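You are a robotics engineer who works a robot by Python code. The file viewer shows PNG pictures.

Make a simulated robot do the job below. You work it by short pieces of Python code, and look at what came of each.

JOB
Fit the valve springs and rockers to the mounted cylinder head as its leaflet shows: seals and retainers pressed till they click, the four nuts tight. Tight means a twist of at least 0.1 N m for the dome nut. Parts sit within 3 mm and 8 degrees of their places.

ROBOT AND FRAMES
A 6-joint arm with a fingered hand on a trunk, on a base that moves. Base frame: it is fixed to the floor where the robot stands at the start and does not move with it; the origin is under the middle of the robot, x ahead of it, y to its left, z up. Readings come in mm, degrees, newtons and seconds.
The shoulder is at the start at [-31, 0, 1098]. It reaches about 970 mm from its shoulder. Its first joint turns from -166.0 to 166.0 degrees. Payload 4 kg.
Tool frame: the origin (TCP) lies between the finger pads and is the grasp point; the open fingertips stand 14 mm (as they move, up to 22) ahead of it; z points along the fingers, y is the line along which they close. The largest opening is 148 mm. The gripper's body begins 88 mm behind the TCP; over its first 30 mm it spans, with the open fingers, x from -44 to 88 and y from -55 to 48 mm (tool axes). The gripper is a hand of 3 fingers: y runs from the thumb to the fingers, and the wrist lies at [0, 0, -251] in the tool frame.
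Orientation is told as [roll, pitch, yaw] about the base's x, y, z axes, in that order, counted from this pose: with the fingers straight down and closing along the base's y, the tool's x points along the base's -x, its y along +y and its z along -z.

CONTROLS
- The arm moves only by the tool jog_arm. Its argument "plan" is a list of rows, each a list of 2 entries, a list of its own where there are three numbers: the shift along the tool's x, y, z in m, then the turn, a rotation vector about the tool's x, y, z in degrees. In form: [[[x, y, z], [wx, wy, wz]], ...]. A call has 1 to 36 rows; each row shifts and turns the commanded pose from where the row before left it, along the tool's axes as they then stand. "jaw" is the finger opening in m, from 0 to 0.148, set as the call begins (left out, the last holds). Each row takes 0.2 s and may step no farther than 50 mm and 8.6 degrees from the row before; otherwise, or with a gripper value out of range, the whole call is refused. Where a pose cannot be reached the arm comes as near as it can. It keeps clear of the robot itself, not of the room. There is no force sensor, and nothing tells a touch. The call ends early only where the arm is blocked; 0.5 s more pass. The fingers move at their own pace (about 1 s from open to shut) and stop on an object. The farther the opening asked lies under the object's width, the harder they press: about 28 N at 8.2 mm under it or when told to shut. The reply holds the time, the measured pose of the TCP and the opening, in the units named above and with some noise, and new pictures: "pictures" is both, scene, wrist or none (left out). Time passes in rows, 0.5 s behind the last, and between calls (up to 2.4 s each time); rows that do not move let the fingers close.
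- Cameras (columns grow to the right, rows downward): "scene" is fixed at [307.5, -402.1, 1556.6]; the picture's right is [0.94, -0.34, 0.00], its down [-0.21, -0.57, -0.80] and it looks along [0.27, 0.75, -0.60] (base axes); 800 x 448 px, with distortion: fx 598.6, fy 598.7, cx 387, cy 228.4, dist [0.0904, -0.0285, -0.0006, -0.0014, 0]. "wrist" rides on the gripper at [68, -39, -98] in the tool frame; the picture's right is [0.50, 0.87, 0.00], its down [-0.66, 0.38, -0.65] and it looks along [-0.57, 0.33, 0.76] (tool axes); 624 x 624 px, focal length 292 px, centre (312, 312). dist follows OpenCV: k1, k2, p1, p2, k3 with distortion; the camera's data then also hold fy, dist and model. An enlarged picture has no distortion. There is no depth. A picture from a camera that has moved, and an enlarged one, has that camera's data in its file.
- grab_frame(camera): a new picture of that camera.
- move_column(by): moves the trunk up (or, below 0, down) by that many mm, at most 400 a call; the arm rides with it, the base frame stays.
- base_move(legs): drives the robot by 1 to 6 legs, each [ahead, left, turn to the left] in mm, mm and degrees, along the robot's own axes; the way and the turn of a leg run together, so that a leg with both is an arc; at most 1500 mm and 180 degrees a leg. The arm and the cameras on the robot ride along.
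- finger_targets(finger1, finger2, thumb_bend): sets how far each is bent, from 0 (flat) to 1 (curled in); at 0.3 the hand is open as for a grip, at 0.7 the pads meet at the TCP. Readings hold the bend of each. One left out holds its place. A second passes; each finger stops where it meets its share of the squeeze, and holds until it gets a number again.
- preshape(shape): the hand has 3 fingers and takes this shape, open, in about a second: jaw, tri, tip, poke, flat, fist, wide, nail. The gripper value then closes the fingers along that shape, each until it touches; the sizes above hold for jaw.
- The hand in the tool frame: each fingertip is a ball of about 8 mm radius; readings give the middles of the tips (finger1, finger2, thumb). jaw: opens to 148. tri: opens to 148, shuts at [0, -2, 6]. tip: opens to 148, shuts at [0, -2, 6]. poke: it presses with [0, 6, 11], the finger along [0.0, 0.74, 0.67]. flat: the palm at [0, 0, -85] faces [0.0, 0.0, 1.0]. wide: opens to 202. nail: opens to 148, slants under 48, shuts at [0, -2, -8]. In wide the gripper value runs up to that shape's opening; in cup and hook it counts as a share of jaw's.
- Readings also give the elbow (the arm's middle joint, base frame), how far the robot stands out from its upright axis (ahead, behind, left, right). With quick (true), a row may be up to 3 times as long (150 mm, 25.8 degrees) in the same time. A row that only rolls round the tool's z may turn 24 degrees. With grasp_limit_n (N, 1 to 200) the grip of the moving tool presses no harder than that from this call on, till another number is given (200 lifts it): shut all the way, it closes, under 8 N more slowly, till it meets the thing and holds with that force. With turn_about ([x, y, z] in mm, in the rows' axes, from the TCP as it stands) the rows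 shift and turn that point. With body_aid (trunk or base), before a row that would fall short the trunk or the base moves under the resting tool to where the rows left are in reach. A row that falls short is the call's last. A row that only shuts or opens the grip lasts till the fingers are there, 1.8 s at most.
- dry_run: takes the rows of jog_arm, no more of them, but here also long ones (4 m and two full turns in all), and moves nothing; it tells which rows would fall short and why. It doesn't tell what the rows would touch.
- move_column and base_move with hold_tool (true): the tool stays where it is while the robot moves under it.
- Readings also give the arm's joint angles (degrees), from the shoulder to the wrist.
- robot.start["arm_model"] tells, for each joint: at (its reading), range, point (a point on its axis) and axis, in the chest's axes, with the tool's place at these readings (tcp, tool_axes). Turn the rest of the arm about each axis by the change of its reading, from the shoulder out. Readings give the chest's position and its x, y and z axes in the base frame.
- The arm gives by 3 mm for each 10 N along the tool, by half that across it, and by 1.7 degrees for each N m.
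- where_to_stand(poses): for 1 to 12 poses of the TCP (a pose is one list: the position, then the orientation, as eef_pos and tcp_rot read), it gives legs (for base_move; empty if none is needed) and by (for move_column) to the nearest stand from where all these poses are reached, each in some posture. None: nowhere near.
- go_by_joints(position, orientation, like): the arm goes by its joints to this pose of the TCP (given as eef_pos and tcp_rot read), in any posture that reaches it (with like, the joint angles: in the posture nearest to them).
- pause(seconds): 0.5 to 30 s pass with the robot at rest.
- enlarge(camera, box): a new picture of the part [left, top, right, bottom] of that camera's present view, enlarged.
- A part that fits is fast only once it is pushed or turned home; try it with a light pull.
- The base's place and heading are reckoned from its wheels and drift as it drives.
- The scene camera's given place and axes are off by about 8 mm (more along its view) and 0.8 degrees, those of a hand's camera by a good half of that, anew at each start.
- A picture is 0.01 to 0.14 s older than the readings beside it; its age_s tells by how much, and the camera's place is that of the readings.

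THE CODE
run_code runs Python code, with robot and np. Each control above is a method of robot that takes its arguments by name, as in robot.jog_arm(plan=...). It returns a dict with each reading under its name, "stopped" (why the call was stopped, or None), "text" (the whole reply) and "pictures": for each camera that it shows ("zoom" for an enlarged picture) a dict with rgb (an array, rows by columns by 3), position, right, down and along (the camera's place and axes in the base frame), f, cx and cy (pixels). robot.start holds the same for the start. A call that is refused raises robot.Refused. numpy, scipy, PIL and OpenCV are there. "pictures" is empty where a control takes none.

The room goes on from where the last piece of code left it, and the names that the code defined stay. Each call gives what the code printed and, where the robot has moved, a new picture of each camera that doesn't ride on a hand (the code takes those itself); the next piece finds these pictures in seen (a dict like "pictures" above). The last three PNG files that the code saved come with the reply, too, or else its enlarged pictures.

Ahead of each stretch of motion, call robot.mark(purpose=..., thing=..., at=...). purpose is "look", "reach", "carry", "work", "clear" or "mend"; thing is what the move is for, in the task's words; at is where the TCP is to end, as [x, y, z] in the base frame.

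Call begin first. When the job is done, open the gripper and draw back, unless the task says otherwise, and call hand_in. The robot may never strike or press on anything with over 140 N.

Request:
begin()

```text
The code runs in /workdir/runs/start0.
time_s: 0.0
eef_pos: [338.3, -70.7, 1210.9]
tcp_rot: [-0.1, 0.0, 0.1]
grip_width: 147.9
shape: jaw
bend: [0.3, 0.3, 0.3]
fingertips: [[70.6, 41.5, 5.8], [-71.6, 41.4, 5.8], [0.5, -82.3, 5.9]]
joint angles: [12.9, -10.2, 0.0, 99.7, 2.0, 81.9, -103.0]
elbow: [3.1, 5.8, 1472.2]
trunk travel left (down, up): [-250.0, 67.0]
robot x, y, heading: [-0.8, 0.4, 0.1]
stands out: [421.0, 293.0, 344.0, 260.0]
chest position: [-60.3, -1.0, 1102.6]
chest axes: [[0.988, 0.0, -0.1541], [0.0, 1.0, 0.0], [0.1541, 0.0, 0.988]]
at 0 s; pictures: scene
```

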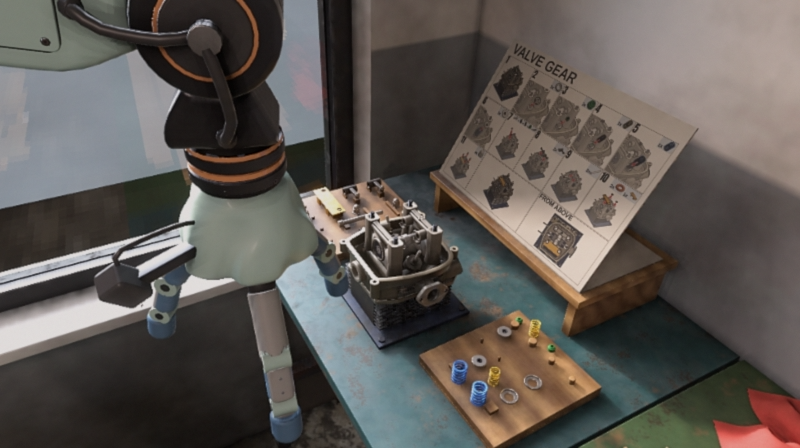

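```python
import os, json
from PIL import Image
print(robot.start.keys())
print(robot.start['arm_model'])
def save(p,name):
    Image.fromarray(np.asarray(p['rgb']).astype(np.uint8)).save(name)
def zoom(cam,box,name=None):
    r=robot.enlarge(camera=cam,box=box)
    p=r['pictures']['zoom']
    if name: save(p,name)
    return p
p=zoom('scene',[430,30,710,300],'leaf.png'); print(p['rgb'].shape,{k:v for k,v in p.items() if k!='rgb'})
p=zoom('scene',[290,165,480,355],'head.png')
p=zoom('scene',[410,295,610,448],'board.png')
```

```text
dict_keys(['stopped', 'text', 'time_s', 'eef_pos', 'tcp_rot', 'grip_width', 'shape', 'bend', 'fingertips', 'joint angles', 'elbow', 'trunk travel left (down, up)', 'robot x, y, heading', 'stands out', 'chest position', 'chest axes', 'pictures', 'arm_model'])
{'at': [12.89, -10.19, 0.0, 99.66, 1.99, 81.87, -103.02], 'range': [[-164.0, 164.0], [-84.0, 118.0], [0.0, 0.0], [2.0, 147.0], [-164.0, 164.0], [-115.0, 115.0], [-172.0, 172.0]], 'point': [[30.0, 0.0, -167.5], [30.0, 0.0, 0.0], [10.6, 4.4, 110.5], [1.9, 6.4, 375.2], [109.4, -18.2, 414.3], [338.5, -70.6, 416.4], [349.3, -70.6, 347.3]], 'axis': [[0.0, 0.0, -1.0], [0.223, 0.9748, 0.0], [0.0, 0.0, 0.0], [0.223, 0.9748, 0.0], [0.9748, -0.223, 0.0093], [0.2226, 0.9743, 0.0347], [0.1545, -0.0001, -0.988]], 'slides': [False, False, False, False, False, False, False], 'tcp': [377.2, -70.6, 168.8], 'tool_axes': [[-0.988, 0.0, -0.1545], [0.0, 1.0, -0.0001], [0.1545, -0.0001, -0.988]]}
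(448, 800, 3) {'position': array([ 307.5, -402.1, 1556.6]), 'right': array([ 0.9403, -0.3403,  0.    ]), 'down': array([-0.2054, -0.5674, -0.7974]), 'along': array([ 0.2714,  0.7498, -0.6035]), 'f': 1001.4, 'cx': 122.9, 'cy': 328.4, 'age_s': 0.029}
at 0 s; pictures: leaf.png, head.png, board.png
```

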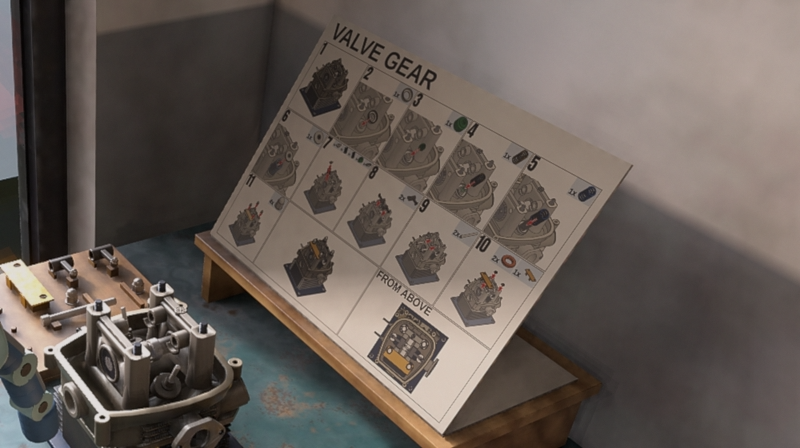

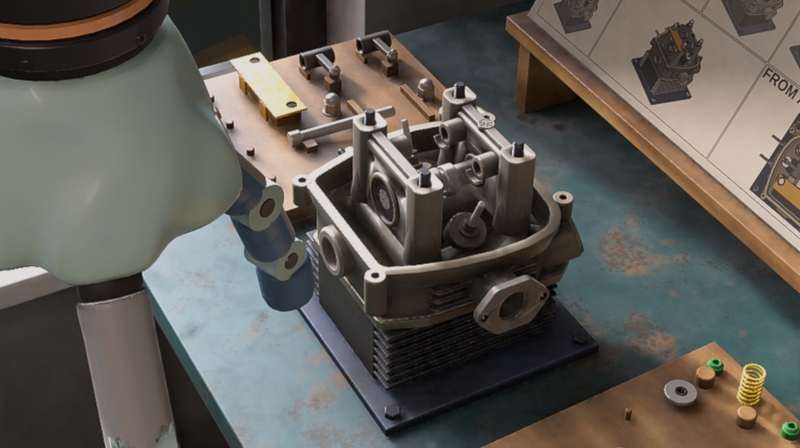

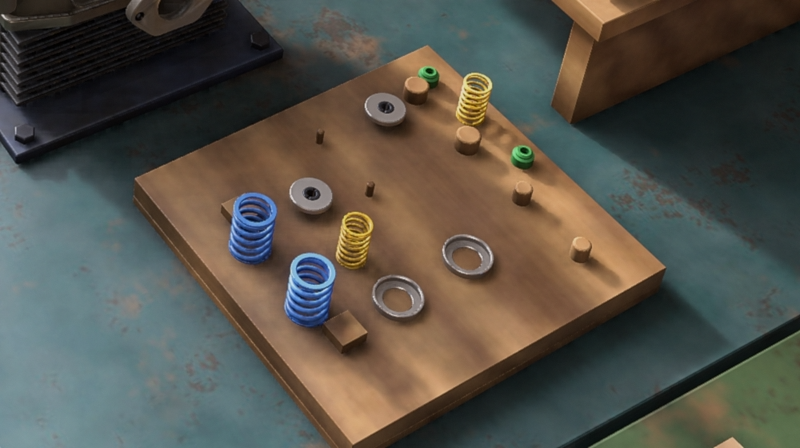

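```python
import cv2
def zoomc(cam,cx,cy,k=6):
    W,H=(800,448) if cam=='scene' else (624,624)
    w=W/k;h=H/k
    return zoom(cam,[cx-w/2,cy-h/2,cx+w/2,cy+h/2])
def up(img,s=2):
    return cv2.resize(np.asarray(img).astype(np.uint8),None,fx=s,fy=s,interpolation=cv2.INTER_CUBIC)
def savei(img,name): Image.fromarray(np.asarray(img).astype(np.uint8)).save(name)
savei(up(zoomc('scene',540,95)['rgb']),'l1.png')
savei(up(zoomc('scene',625,145)['rgb']),'l2.png')
savei(up(zoomc('scene',505,145)['rgb']),'l3.png')
```

```text
at 0 s; pictures: l1.png, l2.png, l3.png
```

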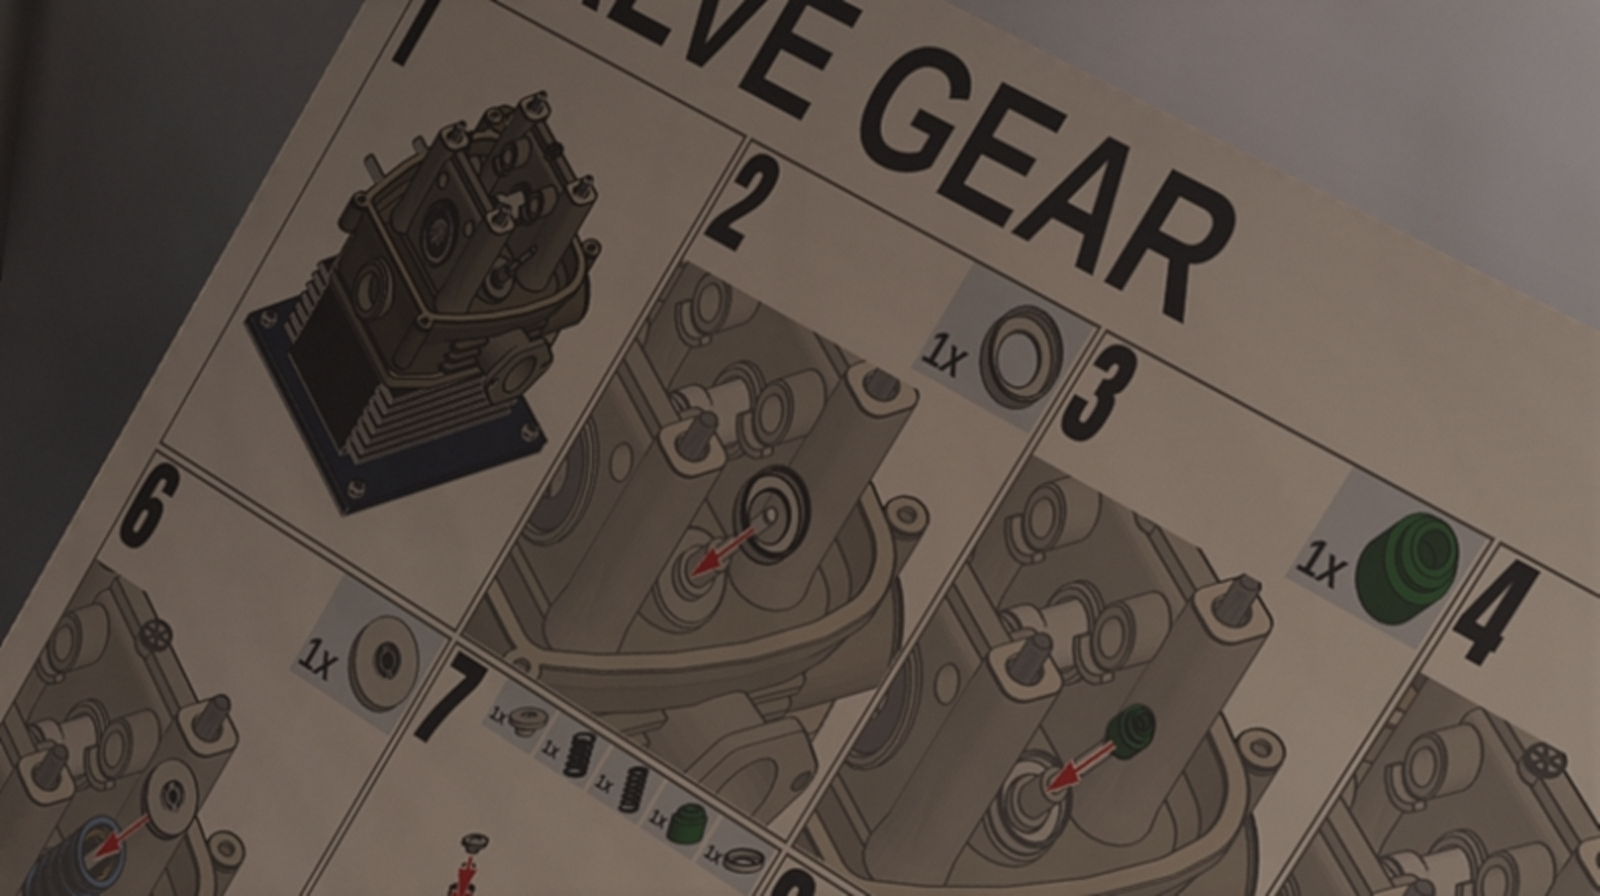

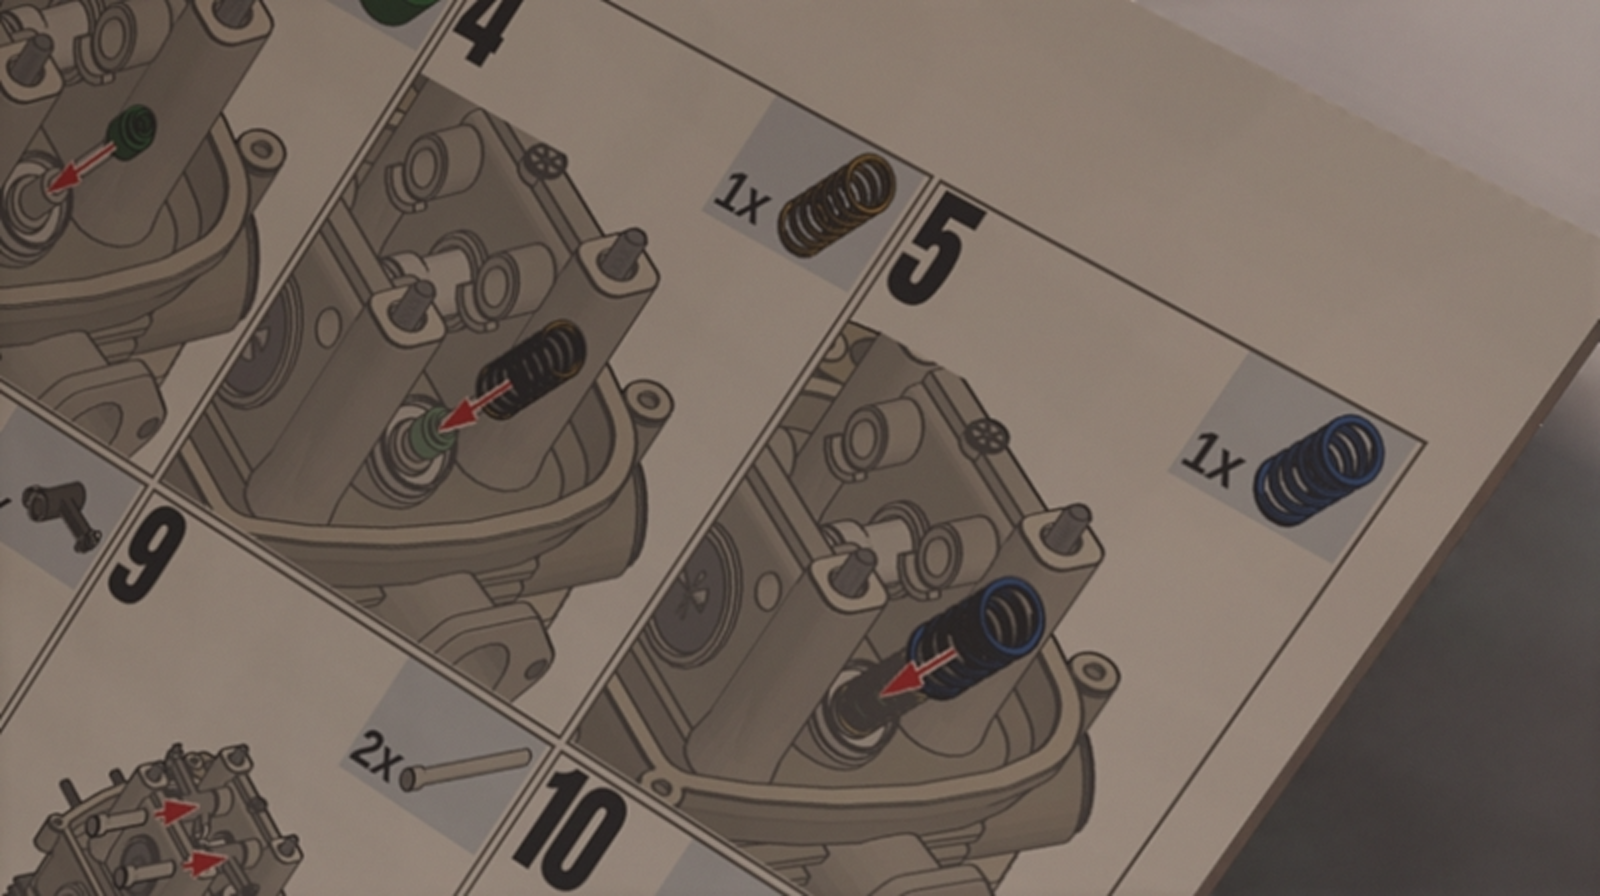

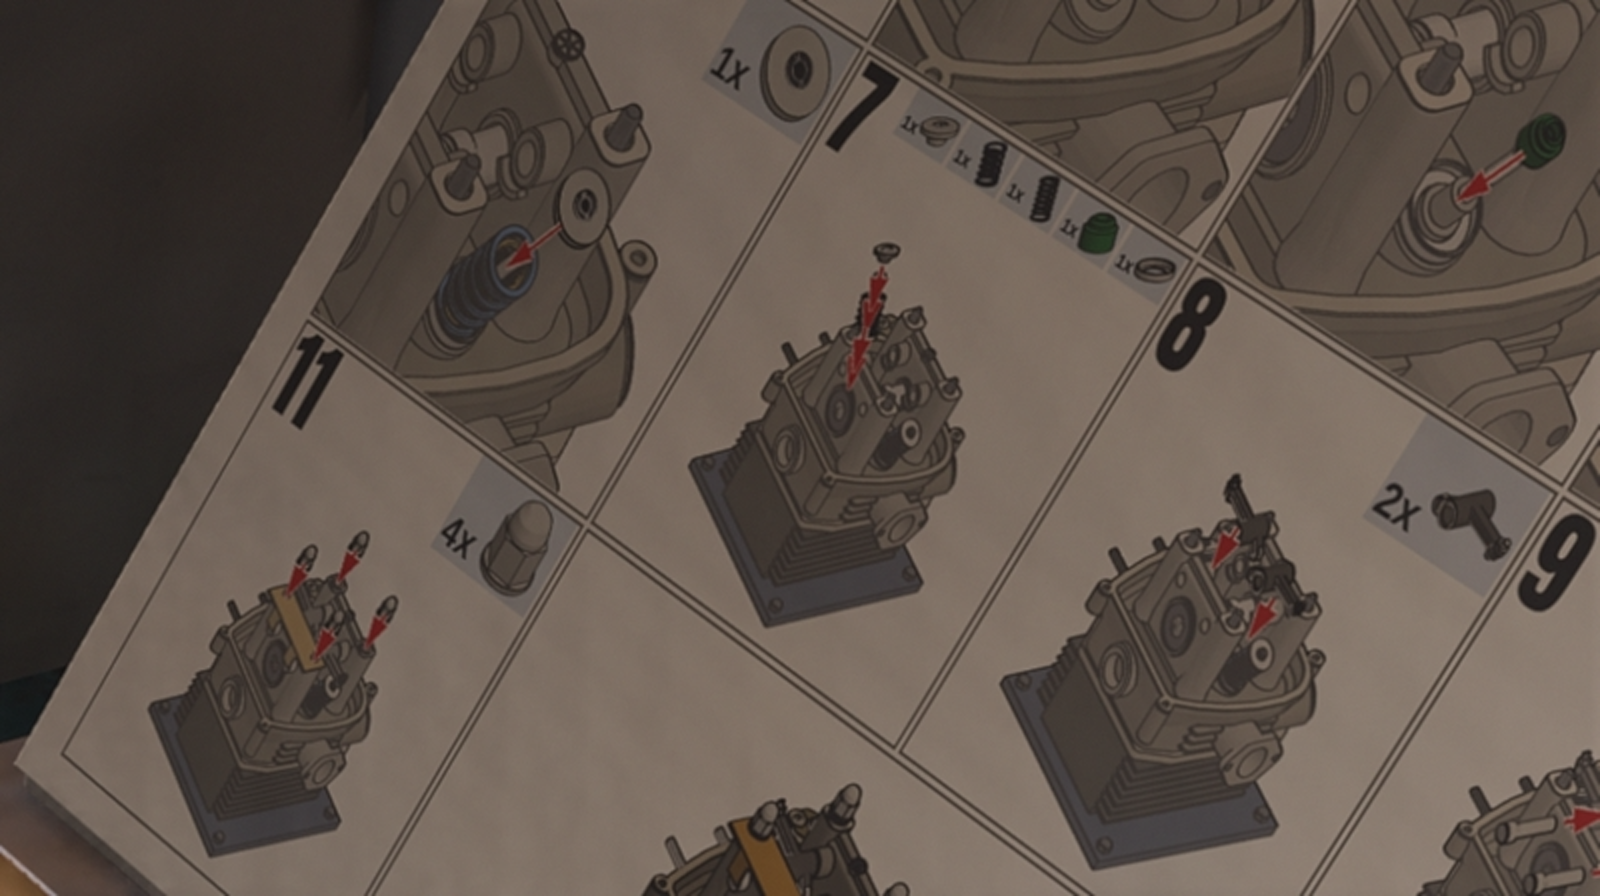

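```python
savei(up(zoomc('scene',585,195)['rgb']),'l1.png')
savei(up(zoomc('scene',560,240)['rgb']),'l2.png')
savei(up(zoomc('scene',495,180)['rgb']),'l3.png')
```

```text
at 0 s; pictures: l1.png, l2.png, l3.png
```

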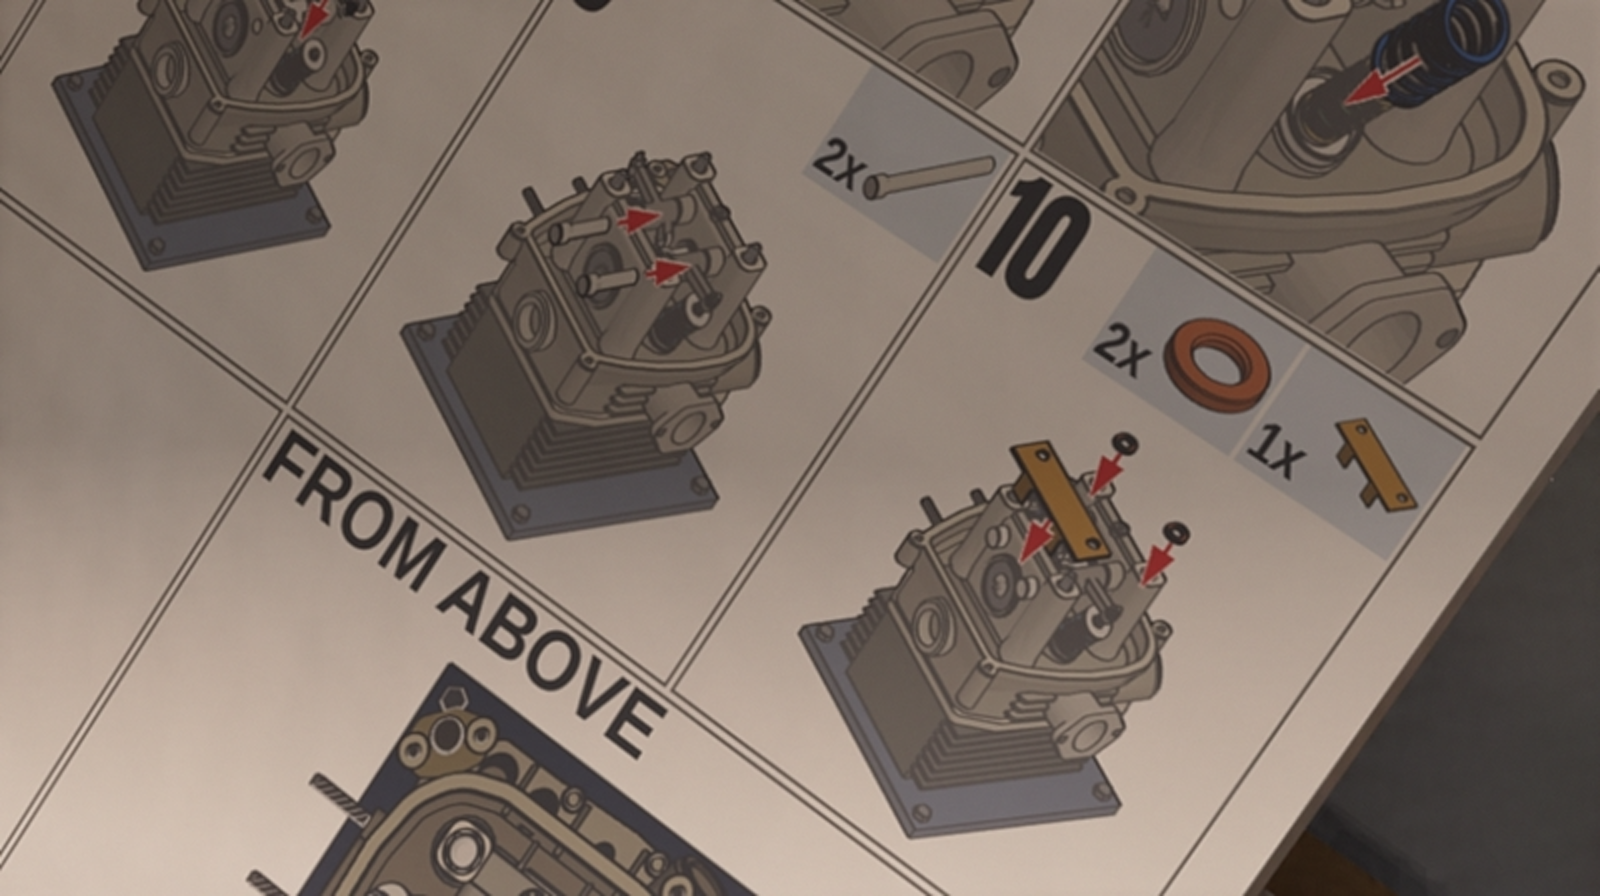

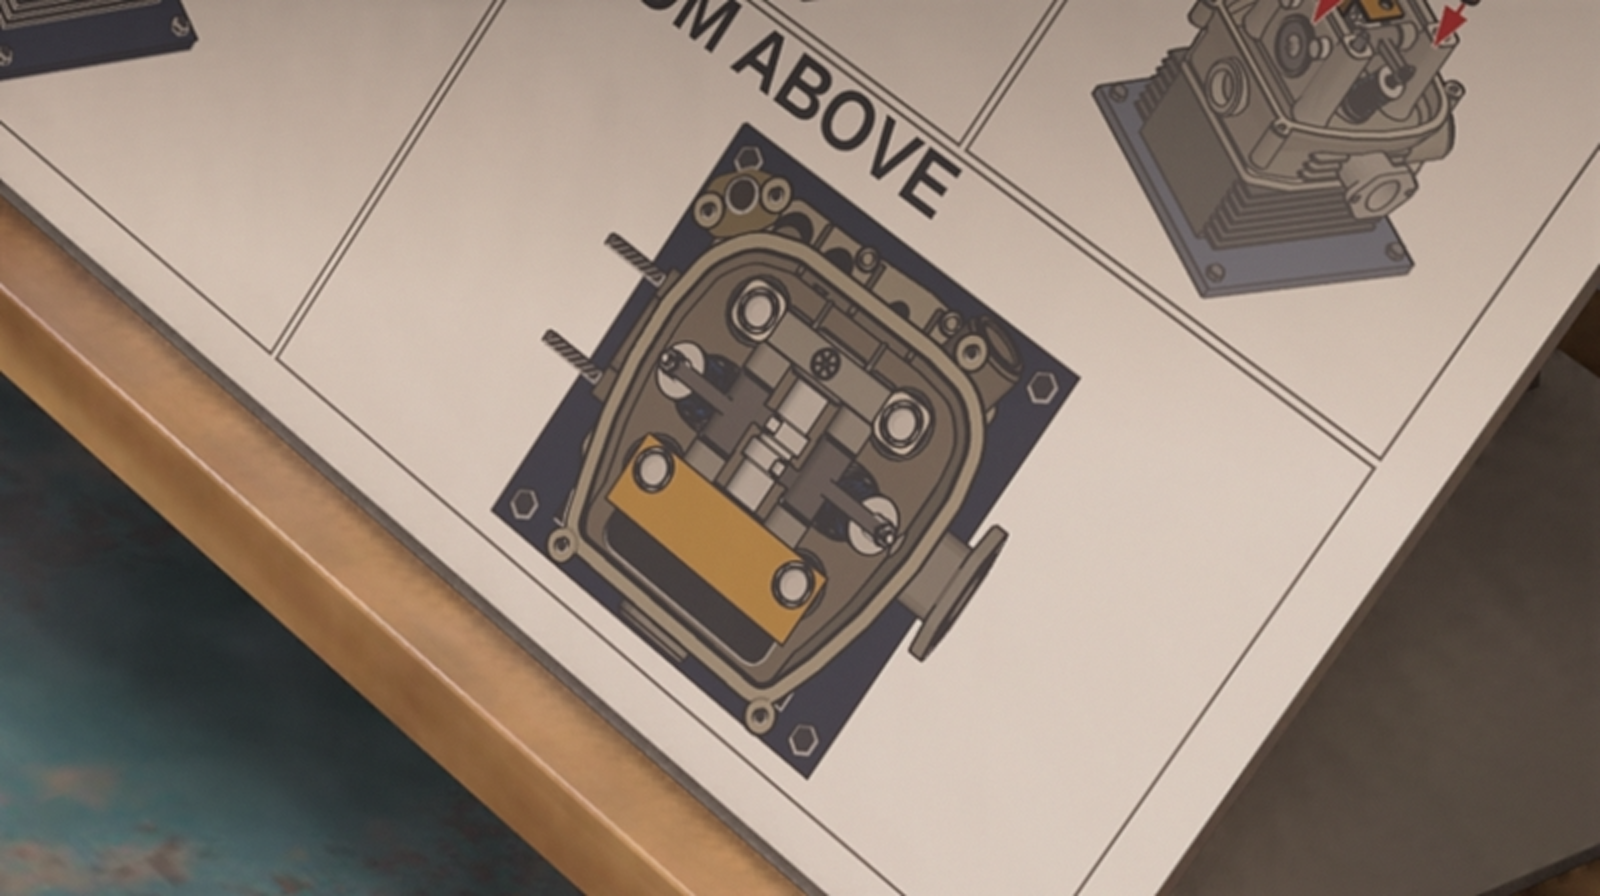

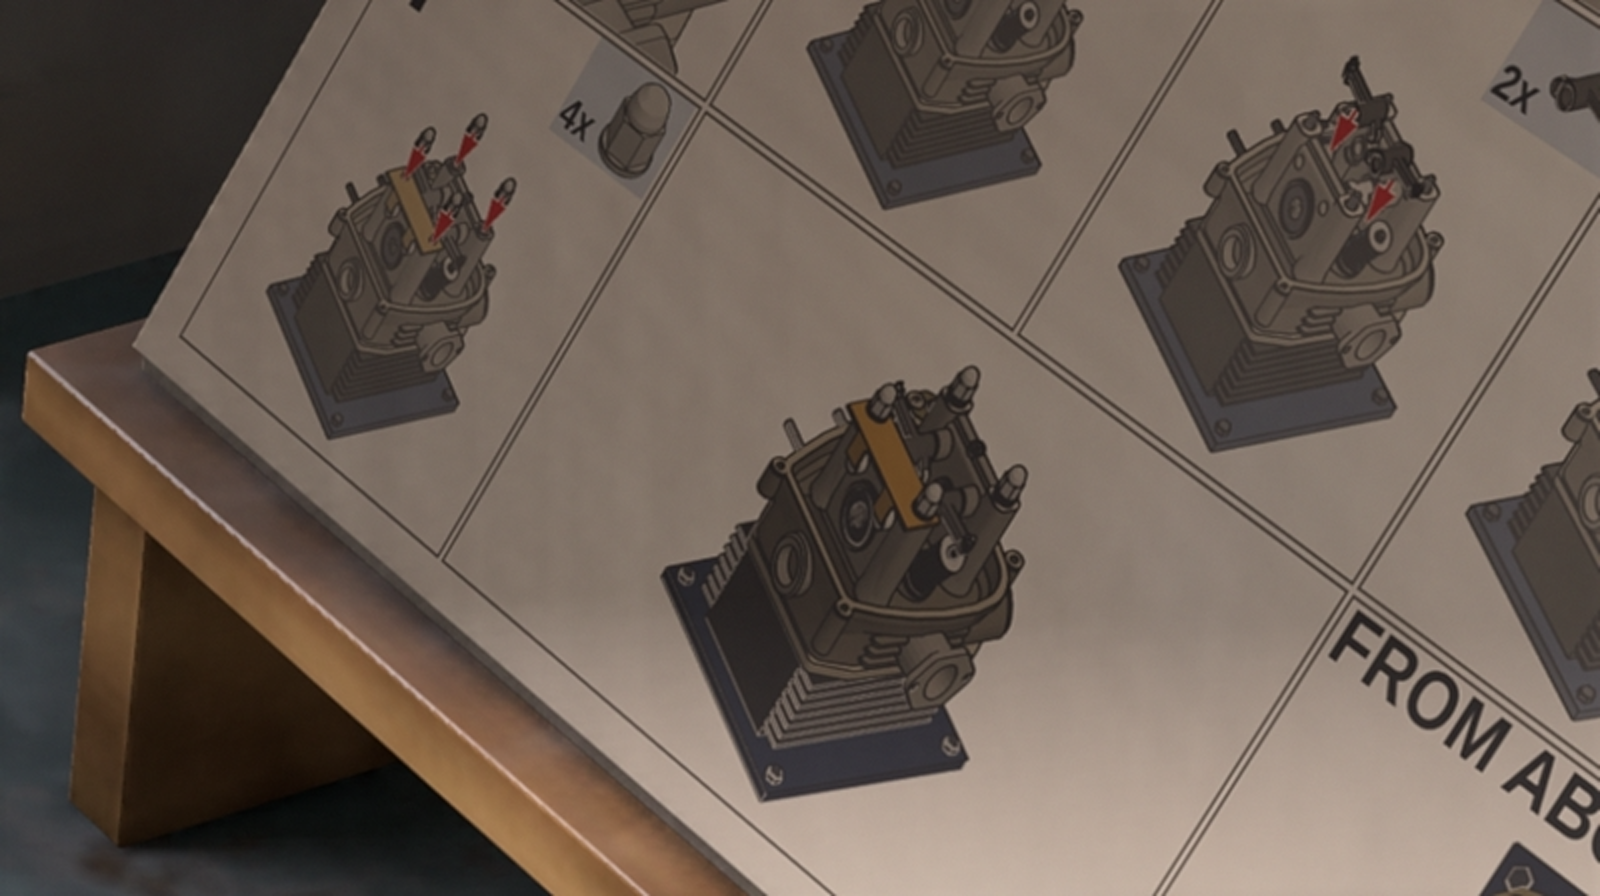

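```python
savei(up(zoomc('scene',400,245)['rgb']),'l1.png')
savei(up(zoomc('scene',355,210)['rgb']),'l2.png')
savei(up(zoomc('scene',505,375,5)['rgb']),'l3.png')
```

```text
at 0 s; pictures: l1.png, l2.png, l3.png
```

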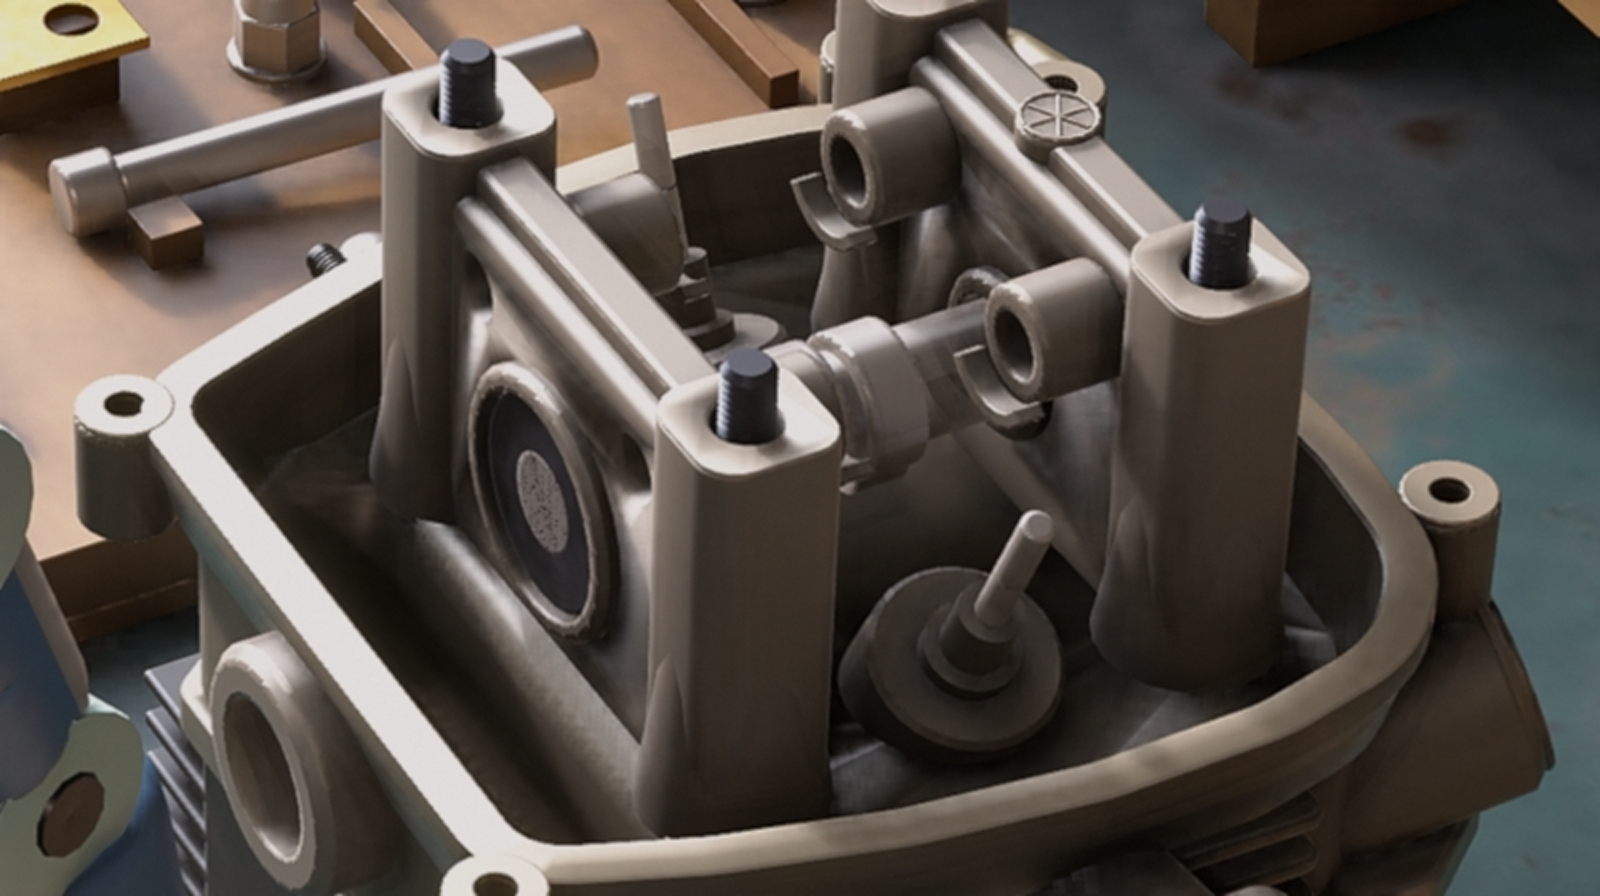

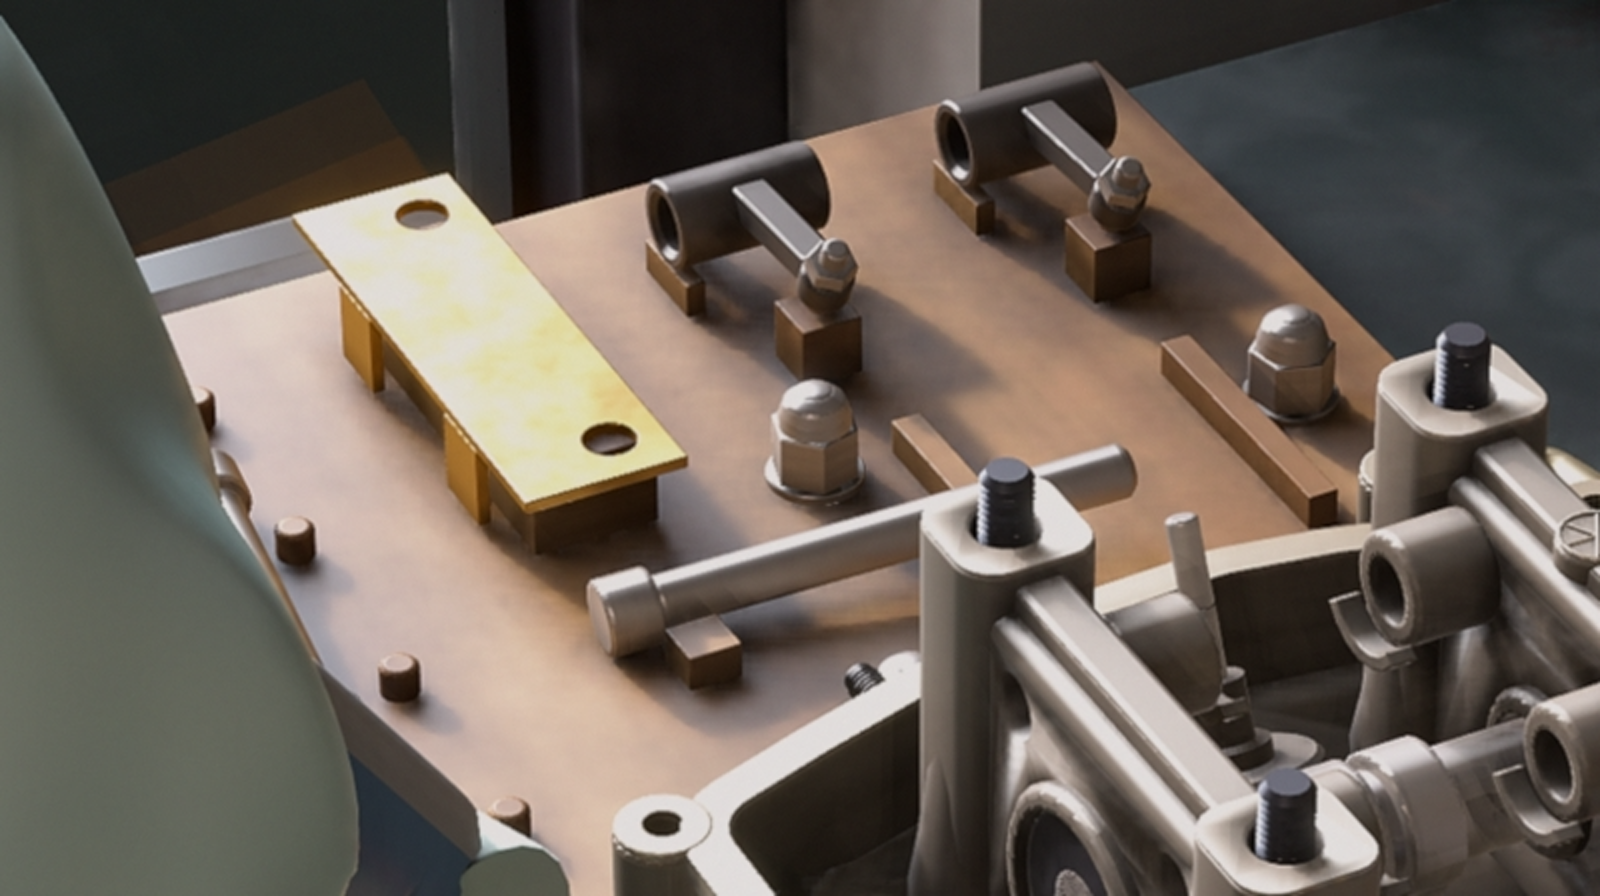

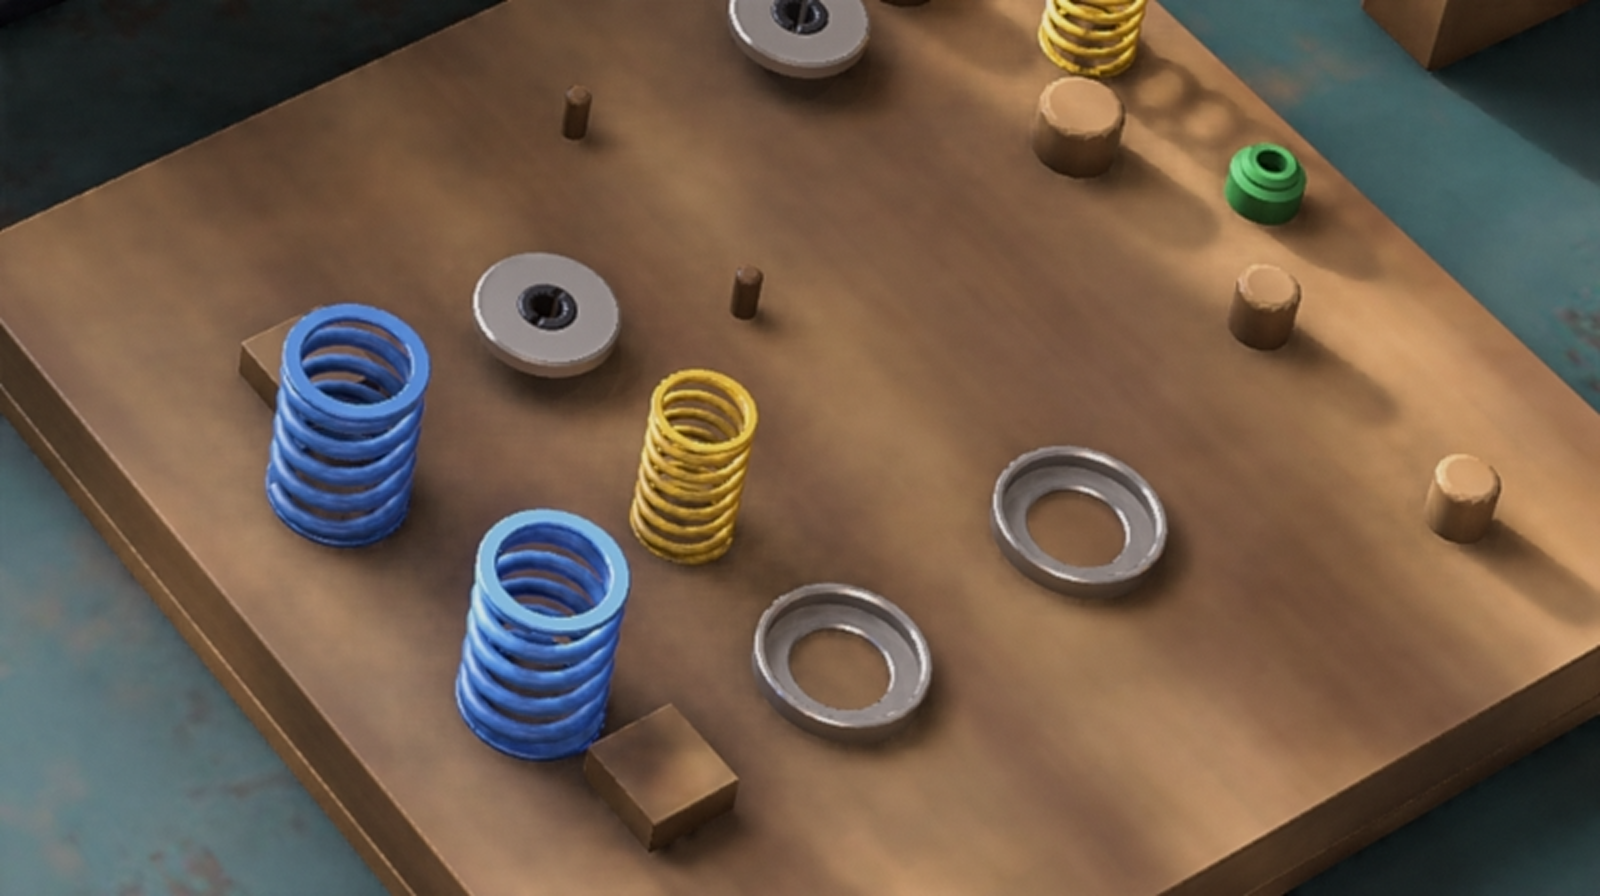

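```python
r=robot.grab_frame(camera='wrist'); w0=r['pictures']['wrist']; print({k:v for k,v in w0.items() if k!='rgb'})
savei(up(w0['rgb']),'w.png')
savei(up(zoomc('scene',525,345)['rgb']),'l3.png')
```

```text
{'position': array([ 270.7, -110.8, 1309.6]), 'right': array([-0.5001,  0.8659, -0.0018]), 'down': array([0.6545, 0.3794, 0.654 ]), 'along': array([ 0.567 ,  0.3259, -0.7565]), 'f': 292.2, 'cx': 312.0, 'cy': 312.0, 'age_s': 0.038}
at 0 s; pictures: w.png, l3.png
```

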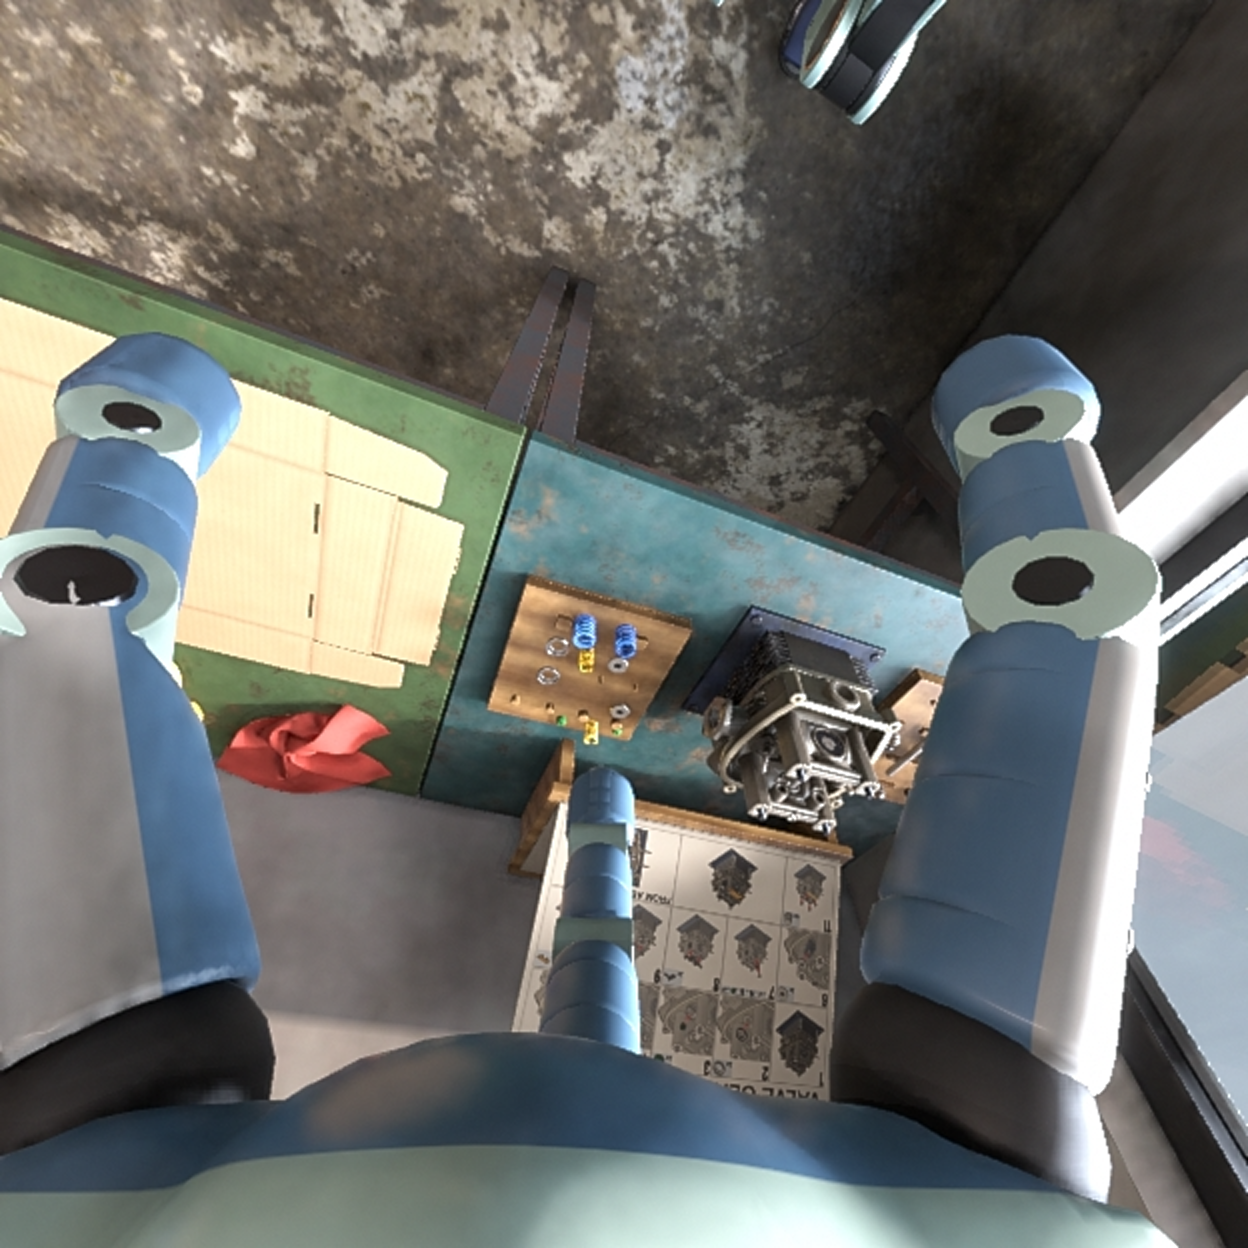

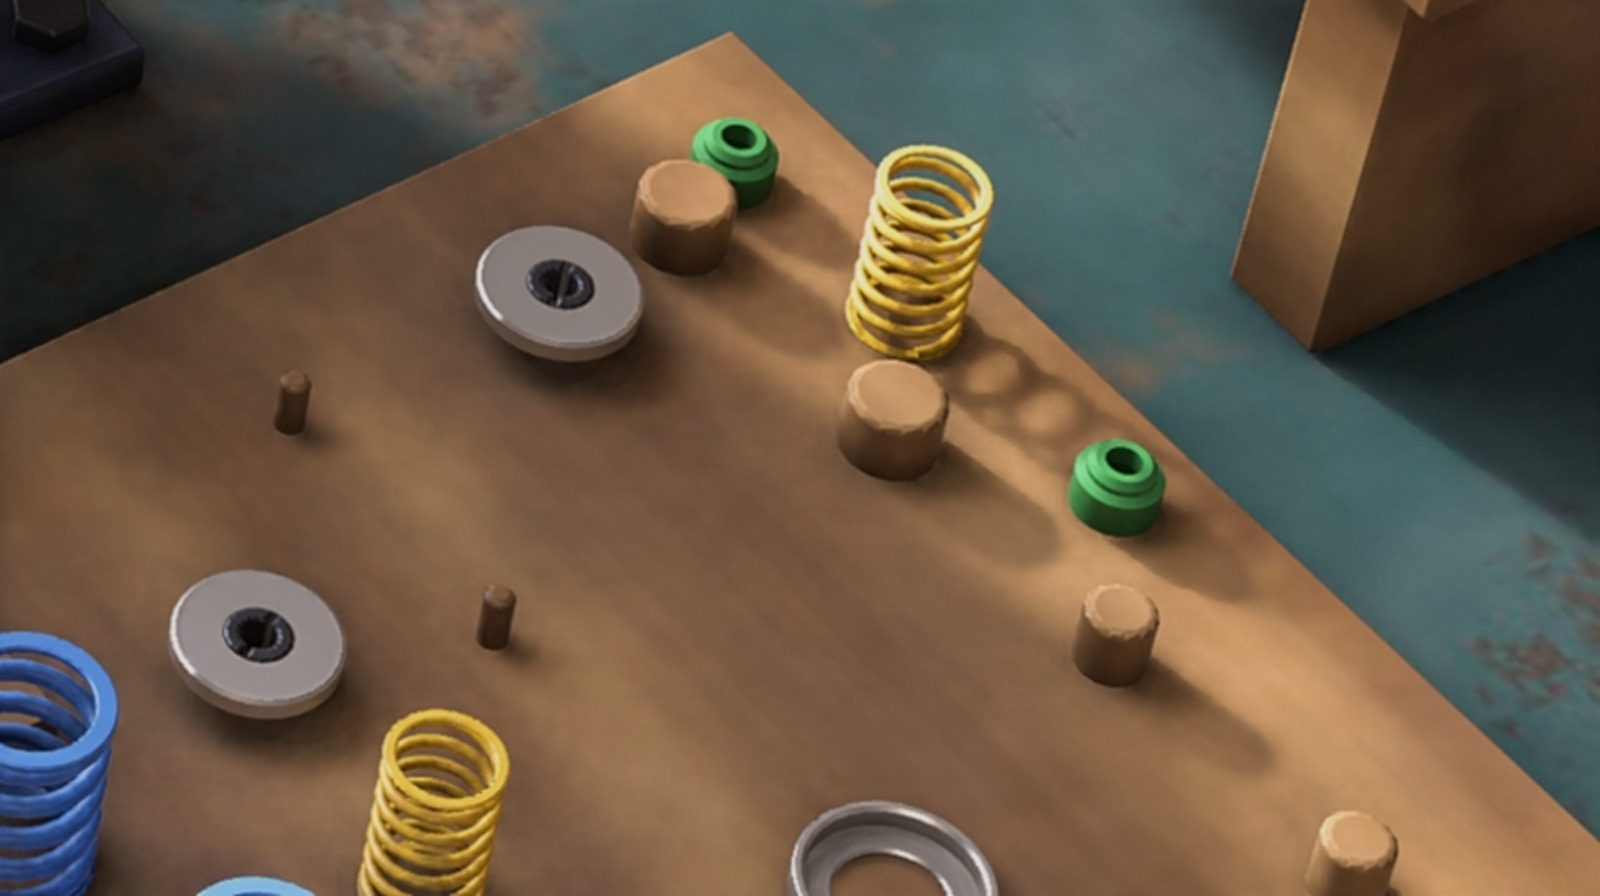

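```python
Z={}
def zs(name,cam,cx,cy,k=6,s=2):
    p=zoomc(cam,cx,cy,k); Z[name]=p
    savei(up(p['rgb'],s),name+'.png'); return p
p=zs('w0_board','wrist',297,328,5.5); print(p['rgb'].shape,{k:v for k,v in p.items() if k!='rgb'})
p=zs('w0_head','wrist',398,360,5)
p=zs('w0_b2','wrist',440,370,6)
```

```text
(624, 624, 3) {'position': array([ 270.7, -110.8, 1309.6]), 'right': array([-0.5001,  0.8659, -0.0018]), 'down': array([0.6545, 0.3794, 0.654 ]), 'along': array([ 0.567 ,  0.3259, -0.7565]), 'f': 1607.8, 'cx': 394.5, 'cy': 224.0, 'age_s': 0.038}
at 0 s; pictures: w0_board.png, w0_head.png, w0_b2.png
```

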